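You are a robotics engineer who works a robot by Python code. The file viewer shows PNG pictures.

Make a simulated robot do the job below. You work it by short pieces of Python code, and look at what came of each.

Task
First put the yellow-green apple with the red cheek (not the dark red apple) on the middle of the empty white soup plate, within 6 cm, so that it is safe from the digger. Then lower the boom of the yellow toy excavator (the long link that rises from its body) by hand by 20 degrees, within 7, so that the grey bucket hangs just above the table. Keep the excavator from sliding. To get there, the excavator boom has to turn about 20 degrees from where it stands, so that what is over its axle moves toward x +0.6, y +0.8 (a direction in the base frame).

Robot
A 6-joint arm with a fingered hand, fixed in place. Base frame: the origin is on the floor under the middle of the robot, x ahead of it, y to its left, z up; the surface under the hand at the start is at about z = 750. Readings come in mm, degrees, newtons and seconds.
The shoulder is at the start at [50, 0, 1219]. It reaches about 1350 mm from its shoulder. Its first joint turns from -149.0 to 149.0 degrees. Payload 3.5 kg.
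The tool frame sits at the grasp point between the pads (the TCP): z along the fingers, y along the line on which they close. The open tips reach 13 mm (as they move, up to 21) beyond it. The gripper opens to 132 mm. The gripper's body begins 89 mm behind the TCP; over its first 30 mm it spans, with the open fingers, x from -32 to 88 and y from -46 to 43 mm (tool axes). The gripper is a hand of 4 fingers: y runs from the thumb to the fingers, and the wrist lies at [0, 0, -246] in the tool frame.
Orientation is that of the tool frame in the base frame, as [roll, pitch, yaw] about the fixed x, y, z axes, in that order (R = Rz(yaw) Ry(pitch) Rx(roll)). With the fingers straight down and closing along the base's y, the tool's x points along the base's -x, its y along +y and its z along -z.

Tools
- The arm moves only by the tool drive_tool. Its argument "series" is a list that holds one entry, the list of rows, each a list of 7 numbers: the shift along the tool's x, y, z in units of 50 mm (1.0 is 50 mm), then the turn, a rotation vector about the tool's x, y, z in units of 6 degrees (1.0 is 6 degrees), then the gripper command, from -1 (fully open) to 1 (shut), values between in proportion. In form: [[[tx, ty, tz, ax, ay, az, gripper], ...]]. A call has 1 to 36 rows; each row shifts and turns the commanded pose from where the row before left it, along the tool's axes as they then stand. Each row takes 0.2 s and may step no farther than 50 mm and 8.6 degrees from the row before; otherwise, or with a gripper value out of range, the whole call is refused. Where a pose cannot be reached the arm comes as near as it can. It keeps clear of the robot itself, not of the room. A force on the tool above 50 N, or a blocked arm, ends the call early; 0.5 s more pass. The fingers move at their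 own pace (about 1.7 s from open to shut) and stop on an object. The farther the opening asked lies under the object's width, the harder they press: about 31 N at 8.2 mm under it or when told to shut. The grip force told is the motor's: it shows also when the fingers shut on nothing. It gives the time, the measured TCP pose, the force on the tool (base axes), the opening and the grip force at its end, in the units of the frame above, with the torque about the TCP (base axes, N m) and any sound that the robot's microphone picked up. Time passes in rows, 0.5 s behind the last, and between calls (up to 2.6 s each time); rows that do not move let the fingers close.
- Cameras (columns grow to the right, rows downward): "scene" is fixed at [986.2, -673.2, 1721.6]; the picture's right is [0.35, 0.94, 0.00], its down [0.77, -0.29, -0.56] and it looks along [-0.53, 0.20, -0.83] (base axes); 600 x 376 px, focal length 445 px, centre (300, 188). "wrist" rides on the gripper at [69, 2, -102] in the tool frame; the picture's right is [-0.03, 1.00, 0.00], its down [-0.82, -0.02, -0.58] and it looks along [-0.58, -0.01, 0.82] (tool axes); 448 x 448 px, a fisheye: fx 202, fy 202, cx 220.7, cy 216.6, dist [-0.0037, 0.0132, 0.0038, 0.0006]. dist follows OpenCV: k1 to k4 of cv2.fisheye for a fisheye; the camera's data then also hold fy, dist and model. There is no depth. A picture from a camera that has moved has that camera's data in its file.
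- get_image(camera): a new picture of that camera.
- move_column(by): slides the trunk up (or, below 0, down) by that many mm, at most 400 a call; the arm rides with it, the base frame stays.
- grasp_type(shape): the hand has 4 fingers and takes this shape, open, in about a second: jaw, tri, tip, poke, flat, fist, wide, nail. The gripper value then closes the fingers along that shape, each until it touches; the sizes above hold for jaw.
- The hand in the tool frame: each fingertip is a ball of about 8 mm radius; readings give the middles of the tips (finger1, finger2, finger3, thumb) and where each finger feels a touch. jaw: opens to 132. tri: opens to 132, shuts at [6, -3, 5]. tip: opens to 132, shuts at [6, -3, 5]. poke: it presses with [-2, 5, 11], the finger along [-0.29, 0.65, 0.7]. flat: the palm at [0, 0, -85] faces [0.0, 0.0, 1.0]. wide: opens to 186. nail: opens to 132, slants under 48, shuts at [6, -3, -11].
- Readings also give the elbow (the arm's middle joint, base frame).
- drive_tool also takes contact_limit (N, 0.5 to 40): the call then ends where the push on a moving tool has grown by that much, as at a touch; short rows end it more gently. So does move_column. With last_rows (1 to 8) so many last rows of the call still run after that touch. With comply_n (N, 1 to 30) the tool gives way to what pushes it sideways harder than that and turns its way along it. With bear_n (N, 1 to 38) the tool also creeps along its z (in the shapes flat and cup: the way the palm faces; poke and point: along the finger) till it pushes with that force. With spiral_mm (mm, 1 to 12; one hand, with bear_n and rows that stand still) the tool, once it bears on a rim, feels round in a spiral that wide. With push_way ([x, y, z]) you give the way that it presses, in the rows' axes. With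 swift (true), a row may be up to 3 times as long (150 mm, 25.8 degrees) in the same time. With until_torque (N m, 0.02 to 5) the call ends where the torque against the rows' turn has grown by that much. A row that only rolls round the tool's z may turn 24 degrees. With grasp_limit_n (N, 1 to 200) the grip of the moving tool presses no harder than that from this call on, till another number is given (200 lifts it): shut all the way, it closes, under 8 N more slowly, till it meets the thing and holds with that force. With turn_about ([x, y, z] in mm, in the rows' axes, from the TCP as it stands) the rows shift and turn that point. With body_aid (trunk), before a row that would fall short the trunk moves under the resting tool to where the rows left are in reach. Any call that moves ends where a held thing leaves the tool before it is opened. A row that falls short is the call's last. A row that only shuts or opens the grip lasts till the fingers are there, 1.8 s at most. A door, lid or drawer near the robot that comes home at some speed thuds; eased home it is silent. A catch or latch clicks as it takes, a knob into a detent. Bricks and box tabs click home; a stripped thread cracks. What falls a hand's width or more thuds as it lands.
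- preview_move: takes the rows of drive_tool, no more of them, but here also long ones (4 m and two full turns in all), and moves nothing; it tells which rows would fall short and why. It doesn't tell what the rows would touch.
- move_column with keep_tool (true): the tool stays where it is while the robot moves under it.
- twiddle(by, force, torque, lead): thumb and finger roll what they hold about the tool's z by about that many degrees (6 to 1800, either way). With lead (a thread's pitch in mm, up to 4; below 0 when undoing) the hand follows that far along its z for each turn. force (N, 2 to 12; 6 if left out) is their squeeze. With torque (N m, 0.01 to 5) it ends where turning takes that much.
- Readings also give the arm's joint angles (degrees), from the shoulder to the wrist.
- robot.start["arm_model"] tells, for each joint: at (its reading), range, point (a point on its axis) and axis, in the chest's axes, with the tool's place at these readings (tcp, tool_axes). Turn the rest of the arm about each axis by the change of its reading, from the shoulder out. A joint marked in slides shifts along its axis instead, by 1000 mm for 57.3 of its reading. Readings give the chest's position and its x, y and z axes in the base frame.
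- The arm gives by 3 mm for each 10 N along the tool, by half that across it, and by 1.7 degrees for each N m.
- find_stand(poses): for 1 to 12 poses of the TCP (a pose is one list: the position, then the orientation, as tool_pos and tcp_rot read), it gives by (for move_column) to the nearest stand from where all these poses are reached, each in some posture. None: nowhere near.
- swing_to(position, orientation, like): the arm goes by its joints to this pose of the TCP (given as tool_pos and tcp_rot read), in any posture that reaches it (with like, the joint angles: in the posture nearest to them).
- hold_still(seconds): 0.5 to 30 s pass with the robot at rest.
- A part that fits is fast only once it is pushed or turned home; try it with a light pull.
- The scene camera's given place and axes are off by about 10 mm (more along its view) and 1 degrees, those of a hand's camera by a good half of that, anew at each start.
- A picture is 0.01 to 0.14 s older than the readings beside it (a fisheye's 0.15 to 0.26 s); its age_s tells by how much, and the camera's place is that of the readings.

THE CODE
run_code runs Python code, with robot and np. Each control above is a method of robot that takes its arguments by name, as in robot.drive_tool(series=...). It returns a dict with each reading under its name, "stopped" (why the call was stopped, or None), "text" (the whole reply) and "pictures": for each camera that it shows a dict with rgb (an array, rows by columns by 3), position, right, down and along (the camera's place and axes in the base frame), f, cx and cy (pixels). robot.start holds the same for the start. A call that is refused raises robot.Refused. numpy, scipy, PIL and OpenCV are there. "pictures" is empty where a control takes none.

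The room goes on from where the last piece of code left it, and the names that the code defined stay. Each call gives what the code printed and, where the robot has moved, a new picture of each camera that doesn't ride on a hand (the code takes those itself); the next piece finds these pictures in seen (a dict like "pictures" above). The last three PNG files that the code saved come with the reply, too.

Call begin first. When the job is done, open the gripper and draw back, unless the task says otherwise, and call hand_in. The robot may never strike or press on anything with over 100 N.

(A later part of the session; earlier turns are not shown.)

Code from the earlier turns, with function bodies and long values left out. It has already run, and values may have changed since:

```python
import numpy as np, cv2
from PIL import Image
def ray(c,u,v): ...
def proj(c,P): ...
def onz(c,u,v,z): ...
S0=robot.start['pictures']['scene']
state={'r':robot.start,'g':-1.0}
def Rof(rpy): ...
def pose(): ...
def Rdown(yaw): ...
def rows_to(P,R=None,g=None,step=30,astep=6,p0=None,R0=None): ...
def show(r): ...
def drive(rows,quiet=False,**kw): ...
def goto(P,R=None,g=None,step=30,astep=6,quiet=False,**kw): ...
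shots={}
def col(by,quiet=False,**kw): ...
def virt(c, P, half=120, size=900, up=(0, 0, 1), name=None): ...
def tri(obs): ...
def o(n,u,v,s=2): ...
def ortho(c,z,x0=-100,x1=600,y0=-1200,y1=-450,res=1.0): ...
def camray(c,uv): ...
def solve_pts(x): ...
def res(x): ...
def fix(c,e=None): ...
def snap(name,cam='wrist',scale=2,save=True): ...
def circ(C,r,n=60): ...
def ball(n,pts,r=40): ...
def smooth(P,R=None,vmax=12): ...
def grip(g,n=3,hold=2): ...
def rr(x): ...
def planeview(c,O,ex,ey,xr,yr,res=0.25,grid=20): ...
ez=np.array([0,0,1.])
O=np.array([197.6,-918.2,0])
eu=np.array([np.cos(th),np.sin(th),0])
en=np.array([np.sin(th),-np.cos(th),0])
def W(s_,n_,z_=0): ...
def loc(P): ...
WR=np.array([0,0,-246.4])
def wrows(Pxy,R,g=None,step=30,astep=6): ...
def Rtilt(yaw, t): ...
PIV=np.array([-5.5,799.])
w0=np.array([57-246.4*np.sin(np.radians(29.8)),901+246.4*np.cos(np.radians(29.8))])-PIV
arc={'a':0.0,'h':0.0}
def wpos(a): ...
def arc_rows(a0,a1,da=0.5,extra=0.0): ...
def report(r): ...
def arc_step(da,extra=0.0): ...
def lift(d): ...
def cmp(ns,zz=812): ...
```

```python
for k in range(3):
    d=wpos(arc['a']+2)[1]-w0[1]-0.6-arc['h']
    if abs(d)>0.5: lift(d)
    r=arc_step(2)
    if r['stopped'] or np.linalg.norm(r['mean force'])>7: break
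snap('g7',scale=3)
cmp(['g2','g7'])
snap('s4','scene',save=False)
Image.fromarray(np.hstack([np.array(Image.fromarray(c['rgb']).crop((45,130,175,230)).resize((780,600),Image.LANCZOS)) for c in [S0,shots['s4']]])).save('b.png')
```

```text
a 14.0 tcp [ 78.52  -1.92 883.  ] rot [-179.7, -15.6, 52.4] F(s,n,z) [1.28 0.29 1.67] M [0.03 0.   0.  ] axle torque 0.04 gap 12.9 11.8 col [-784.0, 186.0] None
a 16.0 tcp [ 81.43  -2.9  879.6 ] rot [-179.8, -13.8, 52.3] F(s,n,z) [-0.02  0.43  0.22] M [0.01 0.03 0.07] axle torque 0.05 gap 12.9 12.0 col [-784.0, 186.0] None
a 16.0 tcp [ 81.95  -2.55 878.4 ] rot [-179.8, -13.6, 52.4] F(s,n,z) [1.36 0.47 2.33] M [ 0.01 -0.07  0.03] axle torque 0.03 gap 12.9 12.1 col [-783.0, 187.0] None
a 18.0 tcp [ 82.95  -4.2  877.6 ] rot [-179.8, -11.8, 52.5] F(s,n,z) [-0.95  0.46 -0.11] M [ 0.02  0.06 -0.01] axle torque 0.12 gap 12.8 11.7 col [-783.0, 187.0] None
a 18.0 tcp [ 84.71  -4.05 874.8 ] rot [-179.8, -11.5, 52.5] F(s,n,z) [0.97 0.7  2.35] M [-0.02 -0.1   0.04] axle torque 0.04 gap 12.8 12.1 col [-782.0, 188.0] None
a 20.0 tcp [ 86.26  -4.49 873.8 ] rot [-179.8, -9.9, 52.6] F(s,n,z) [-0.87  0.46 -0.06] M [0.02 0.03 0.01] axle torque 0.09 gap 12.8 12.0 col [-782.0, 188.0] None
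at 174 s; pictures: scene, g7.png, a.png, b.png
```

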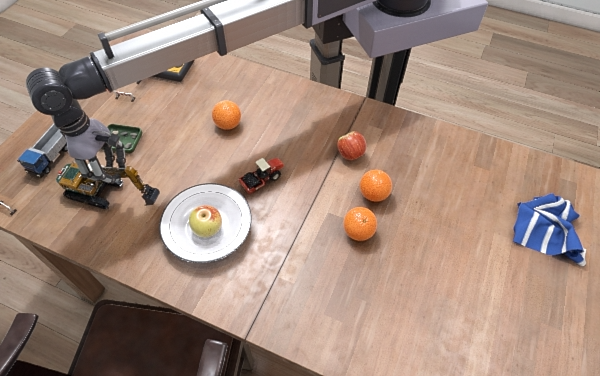

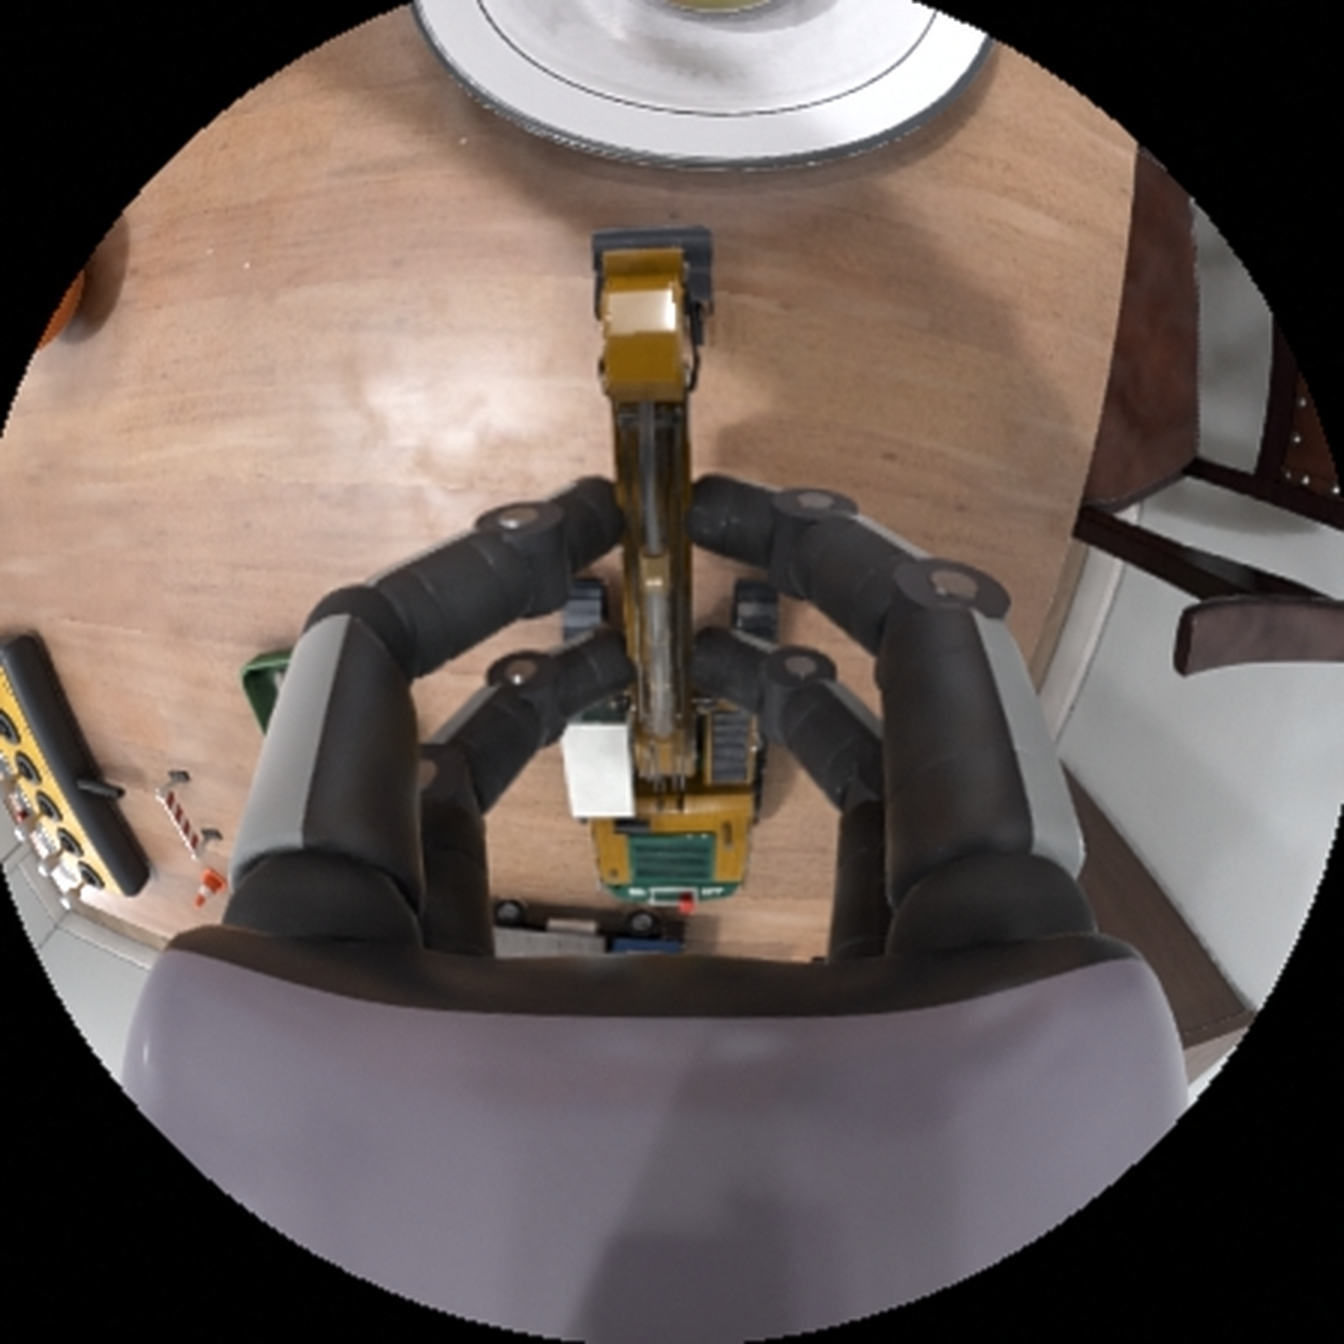

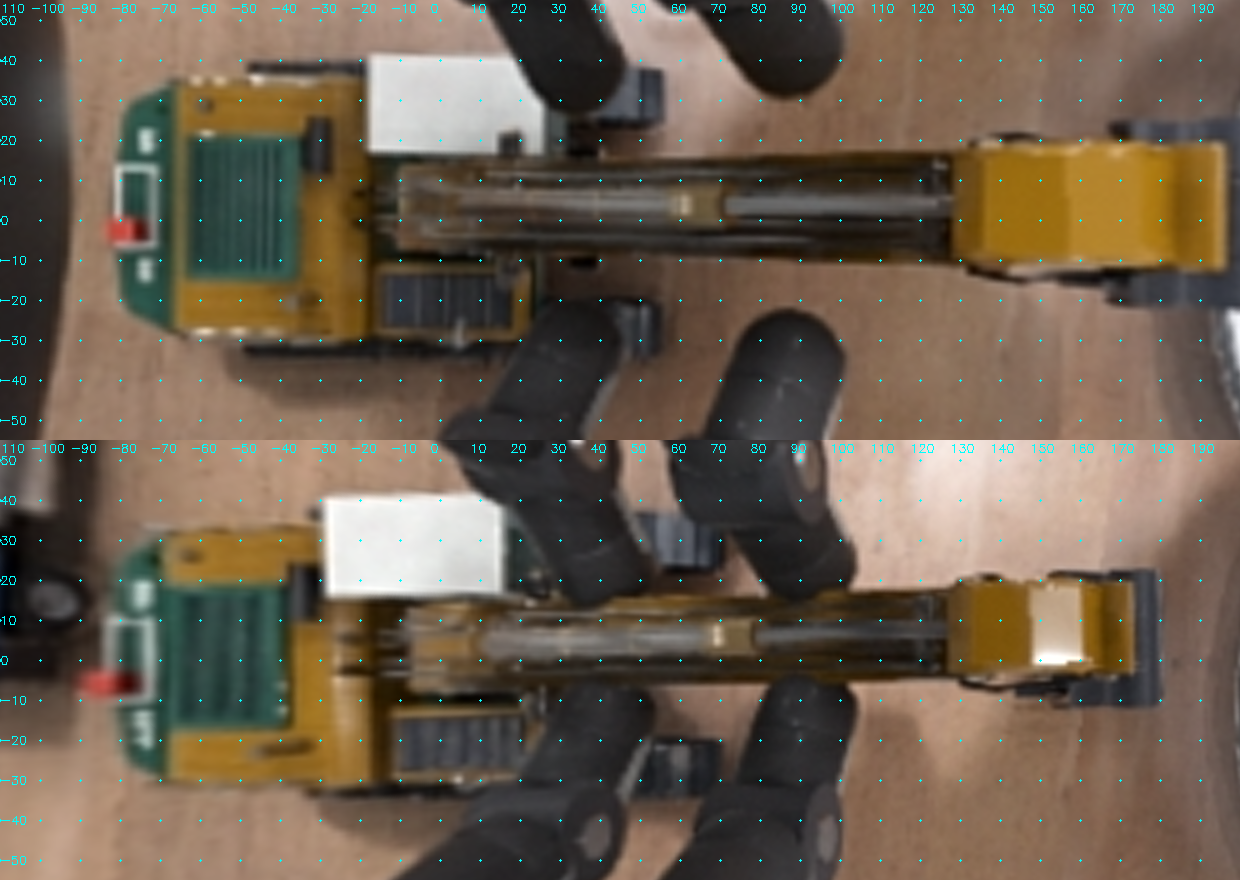

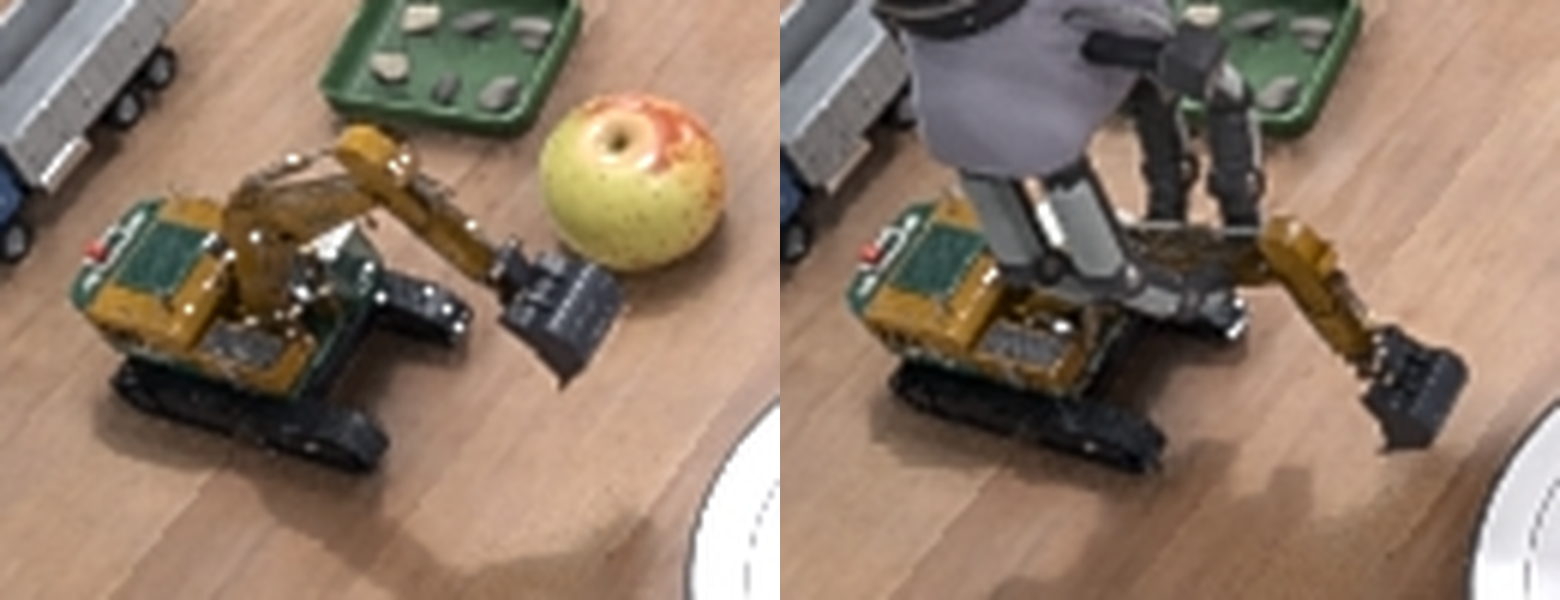

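```python
grip(0.7,n=4,hold=2);grip(-0.1,n=4,hold=2)
snap('g8',save=False)
col(1000-pose()[0][2],contact_limit=2)
drive(wrows(W(70,190),Rdown(-37.7),g=-1),quiet=True)
drive(wrows(W(70,110),Rtilt(-37.7,25)),quiet=True)
col(905-pose()[0][2],contact_limit=3)
robot.hold_still(seconds=2);snap('b4')
print(loc(shots['b4']['position']))
ia=planeview(shots['b1'],W(0,6),eu,ez,(-90,230),(730,980),res=0.25)
ib=planeview(shots['b4'],W(0,4),eu,ez,(-90,230),(730,980),res=0.25)
Image.fromarray(ib).save('a.png')
Image.fromarray(((ia.astype(float)+ib)/2*1.3).clip(0,255).astype(np.uint8)).save('b.png')
```

```text
0.7 [246.9, -846.9, 873.9] 21.0 [-0.2, -0.58, -0.46] None
-0.1 [246.8, -846.9, 873.9] 73.1 [-0.01, 0.07, 0.07] None
{'stopped': None, 'tool_pos': [246.3, -847.8, 1000.2], 'tcp_rot': [-179.8, -9.8, 52.5], 'ft_force': [-0.3, -0.3, 0.1], 'moment': [0.0, 0.01, 0.01], 'finger_gap': 73.1, 'finger_force': 0.1, 'joint angles': [78.9, 0.0, 11.3, 12.6, 7.2, -96.6, -41.1], 'trunk travel left (down, up)': [-908.0, 62.0]}
{'stopped': None, 'tool_pos': [327.4, -931.9, 904.7], 'tcp_rot': [180.0, 24.5, -37.7], 'ft_force': [0.7, 0.7, 0.6], 'moment': [0.02, -0.01, -0.03], 'finger_gap': 131.1, 'finger_force': 0.0, 'joint angles': [70.2, 0.0, 15.9, 17.1, -13.9, -110.5, 54.9], 'trunk travel left (down, up)': [-794.0, 176.0]}
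[ 66.67 217.94 979.63]
at 201 s; pictures: scene, b4.png, a.png, b.png
```

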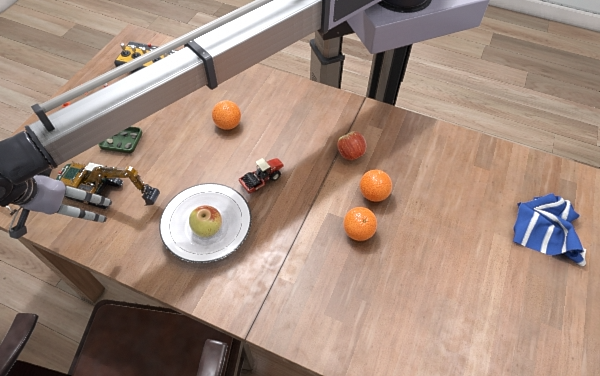

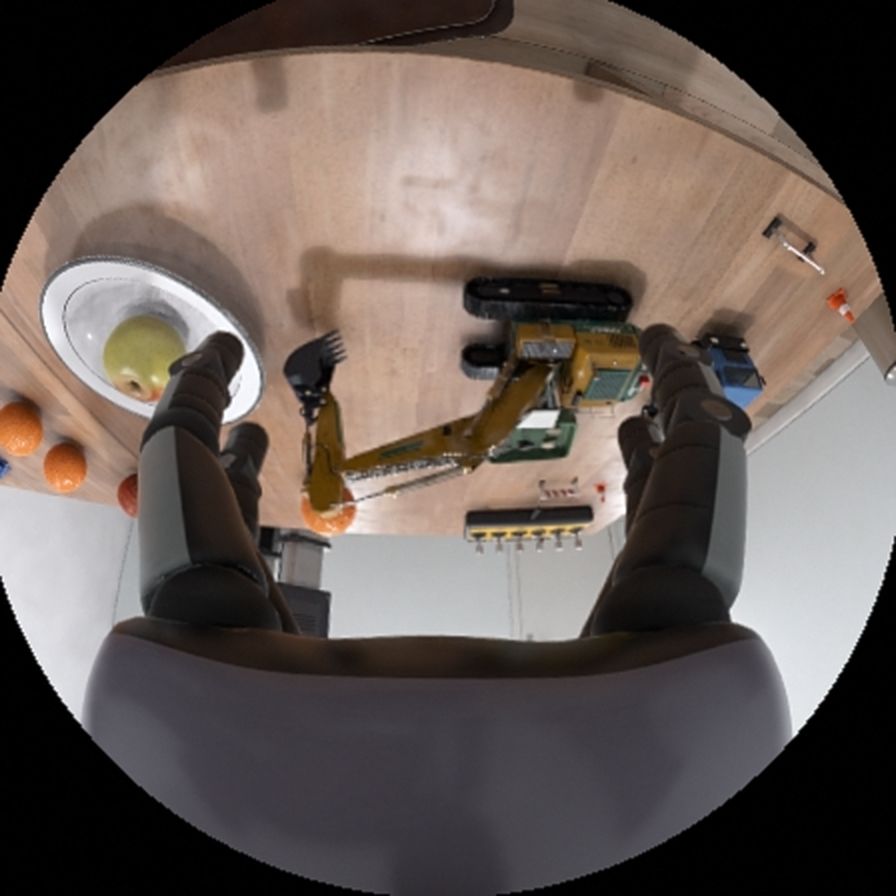

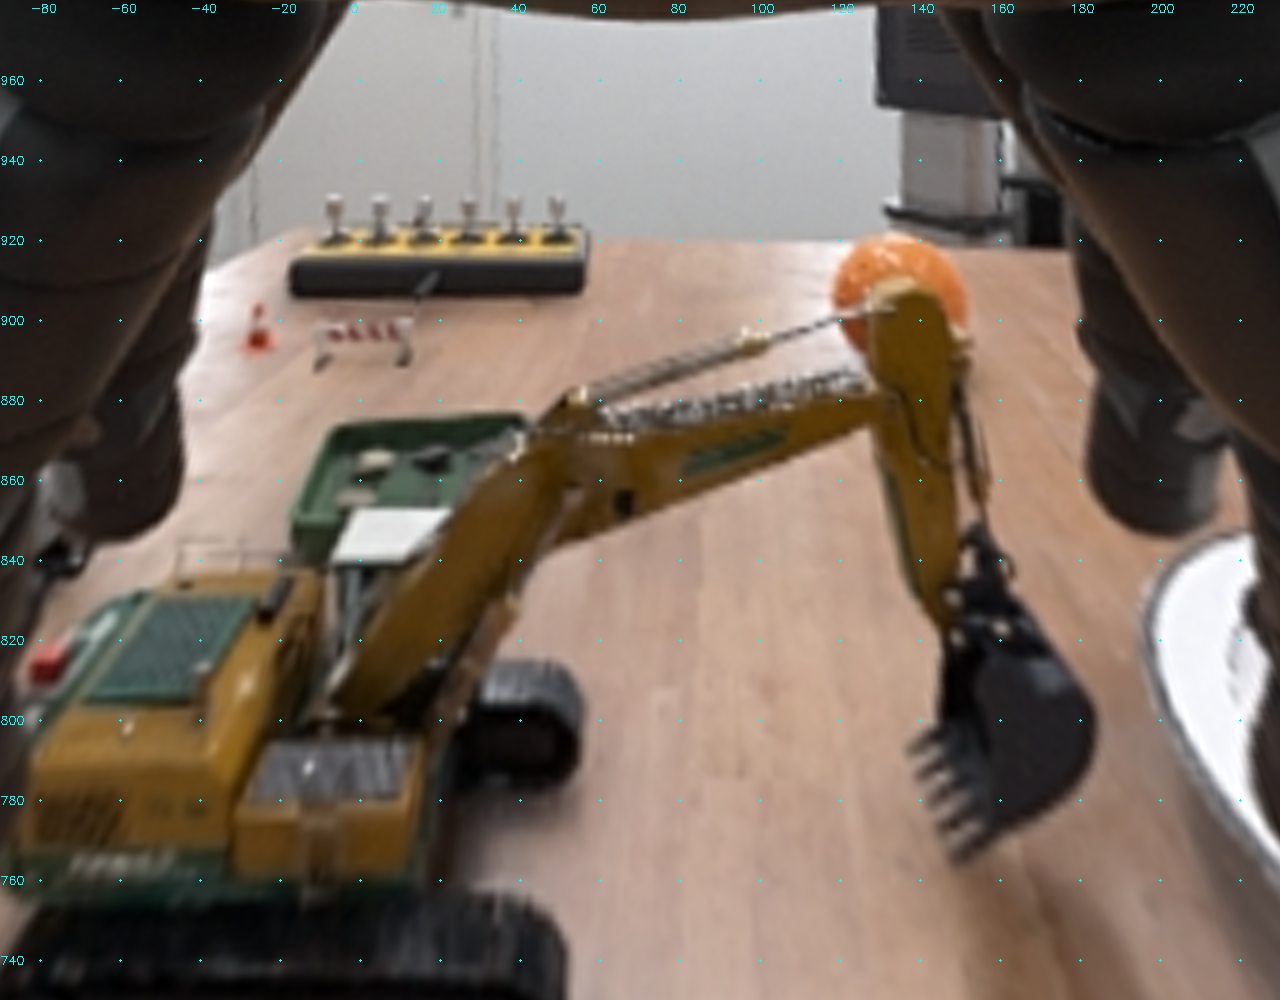

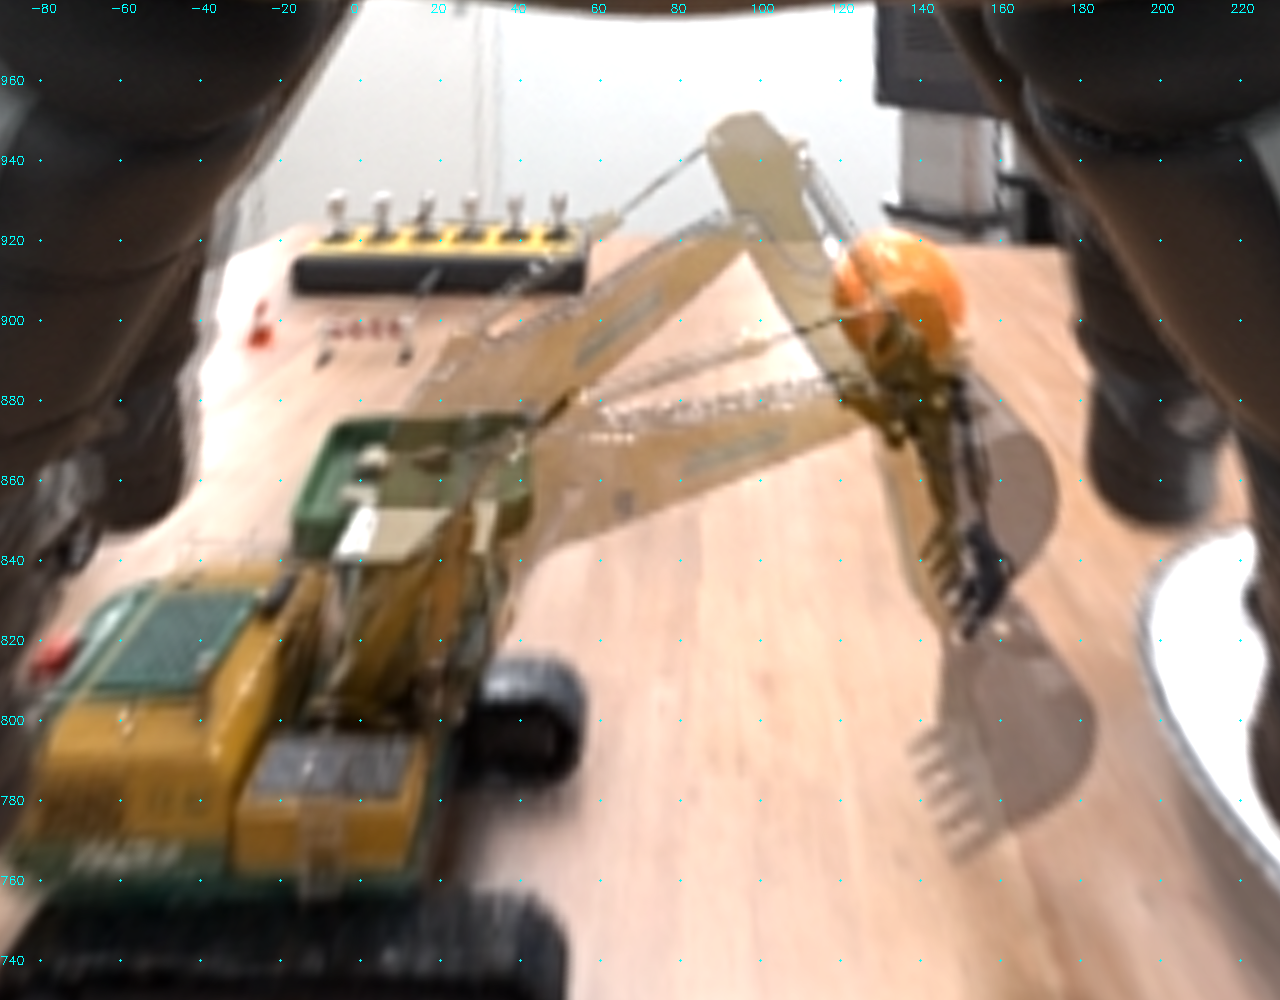

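```python
col(1045-pose()[0][2],quiet=True)
drive(wrows(W(70,190),Rdown(-37.7)),quiet=True)
drive(wrows([620,-520],Rdown(60)),quiet=True)
drive(wrows([850,-250],Rdown(150)))
snap('s5','scene',save=False)
robot.hold_still(seconds=10)
snap('s6','scene',save=False)
cr=lambda c:np.array(Image.fromarray(c['rgb']).crop((0,30,400,280)).resize((1000,625),Image.LANCZOS))
Image.fromarray(np.vstack([cr(S0),cr(shots['s6'])])).save('a.png')
Image.fromarray(np.hstack([np.array(Image.fromarray(c['rgb']).crop((45,130,175,230)).resize((520,400),Image.LANCZOS)) for c in [shots['s4'],shots['s5'],shots['s6']]])).save('b.png')
d=np.abs(S0['rgb'].astype(float)-shots['s6']['rgb']).max(2)
Image.fromarray((d*3).clip(0,255).astype(np.uint8)).resize((1200,752)).save('c.png')
```

```text
{'stopped': None, 'tool_pos': [853.0, -252.2, 1023.9], 'tcp_rot': [-180.0, 0.1, 149.9], 'ft_force': [-1.6, -0.5, 0.2], 'moment': [0.01, 0.02, 0.03], 'finger_gap': 131.1, 'finger_force': 0.1, 'joint angles': [17.5, 0.0, 9.9, 10.8, 0.0, -89.9, -77.3], 'trunk travel left (down, up)': [-935.0, 35.0]}
  >> joints allow a turn about the tool's z of: [0.0, 0.0]
at 222 s; pictures: scene, a.png, b.png, c.png
```

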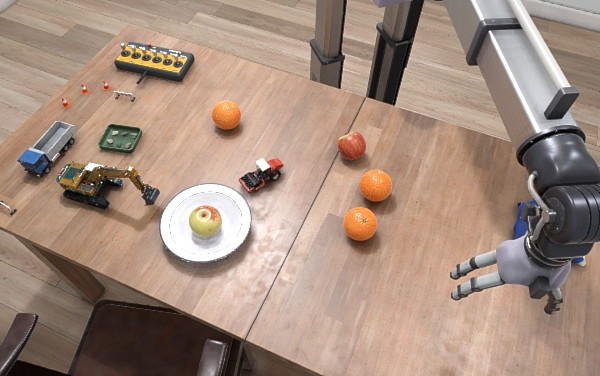

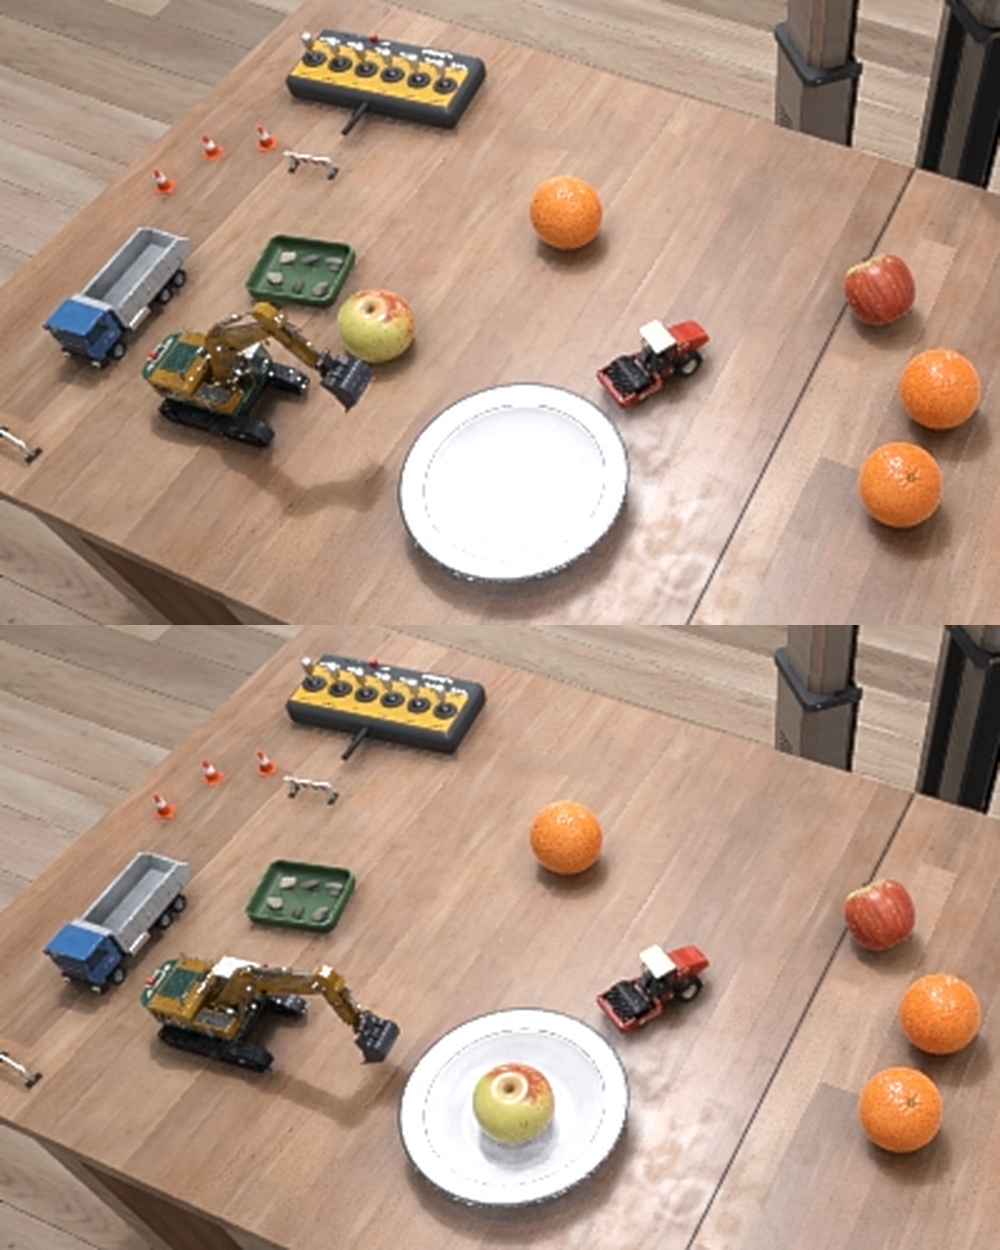

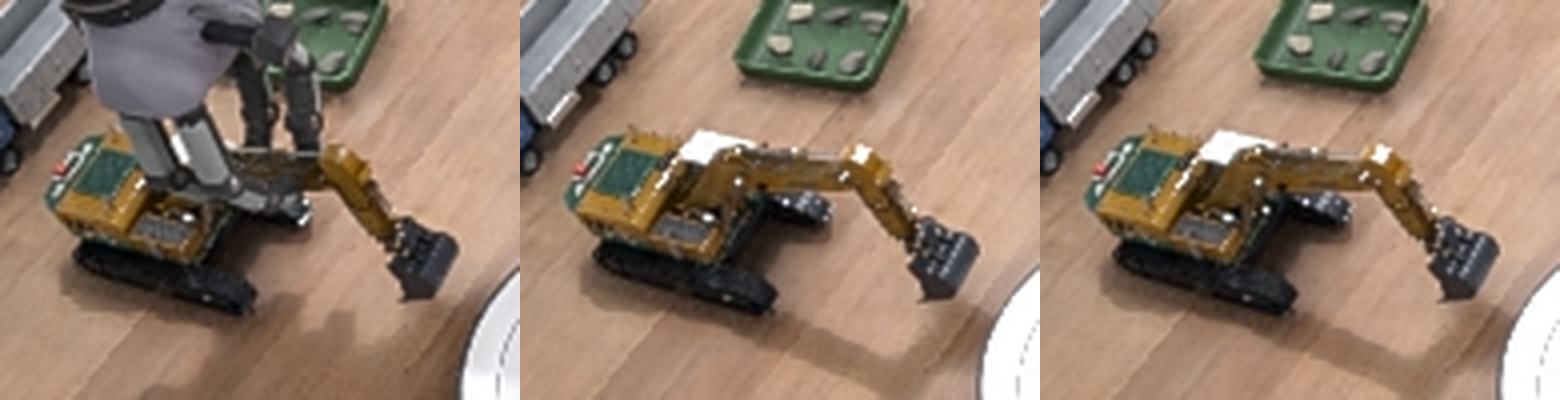

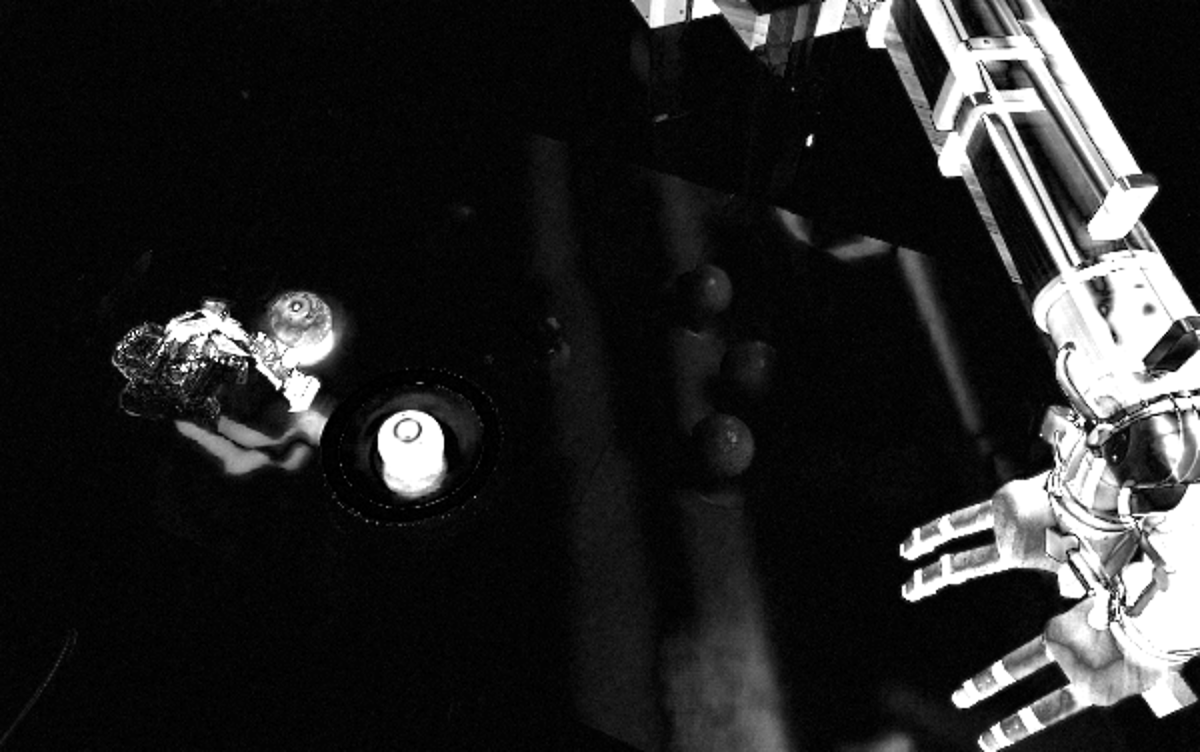

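Request:
hand_in()

```text
Handed in.
```

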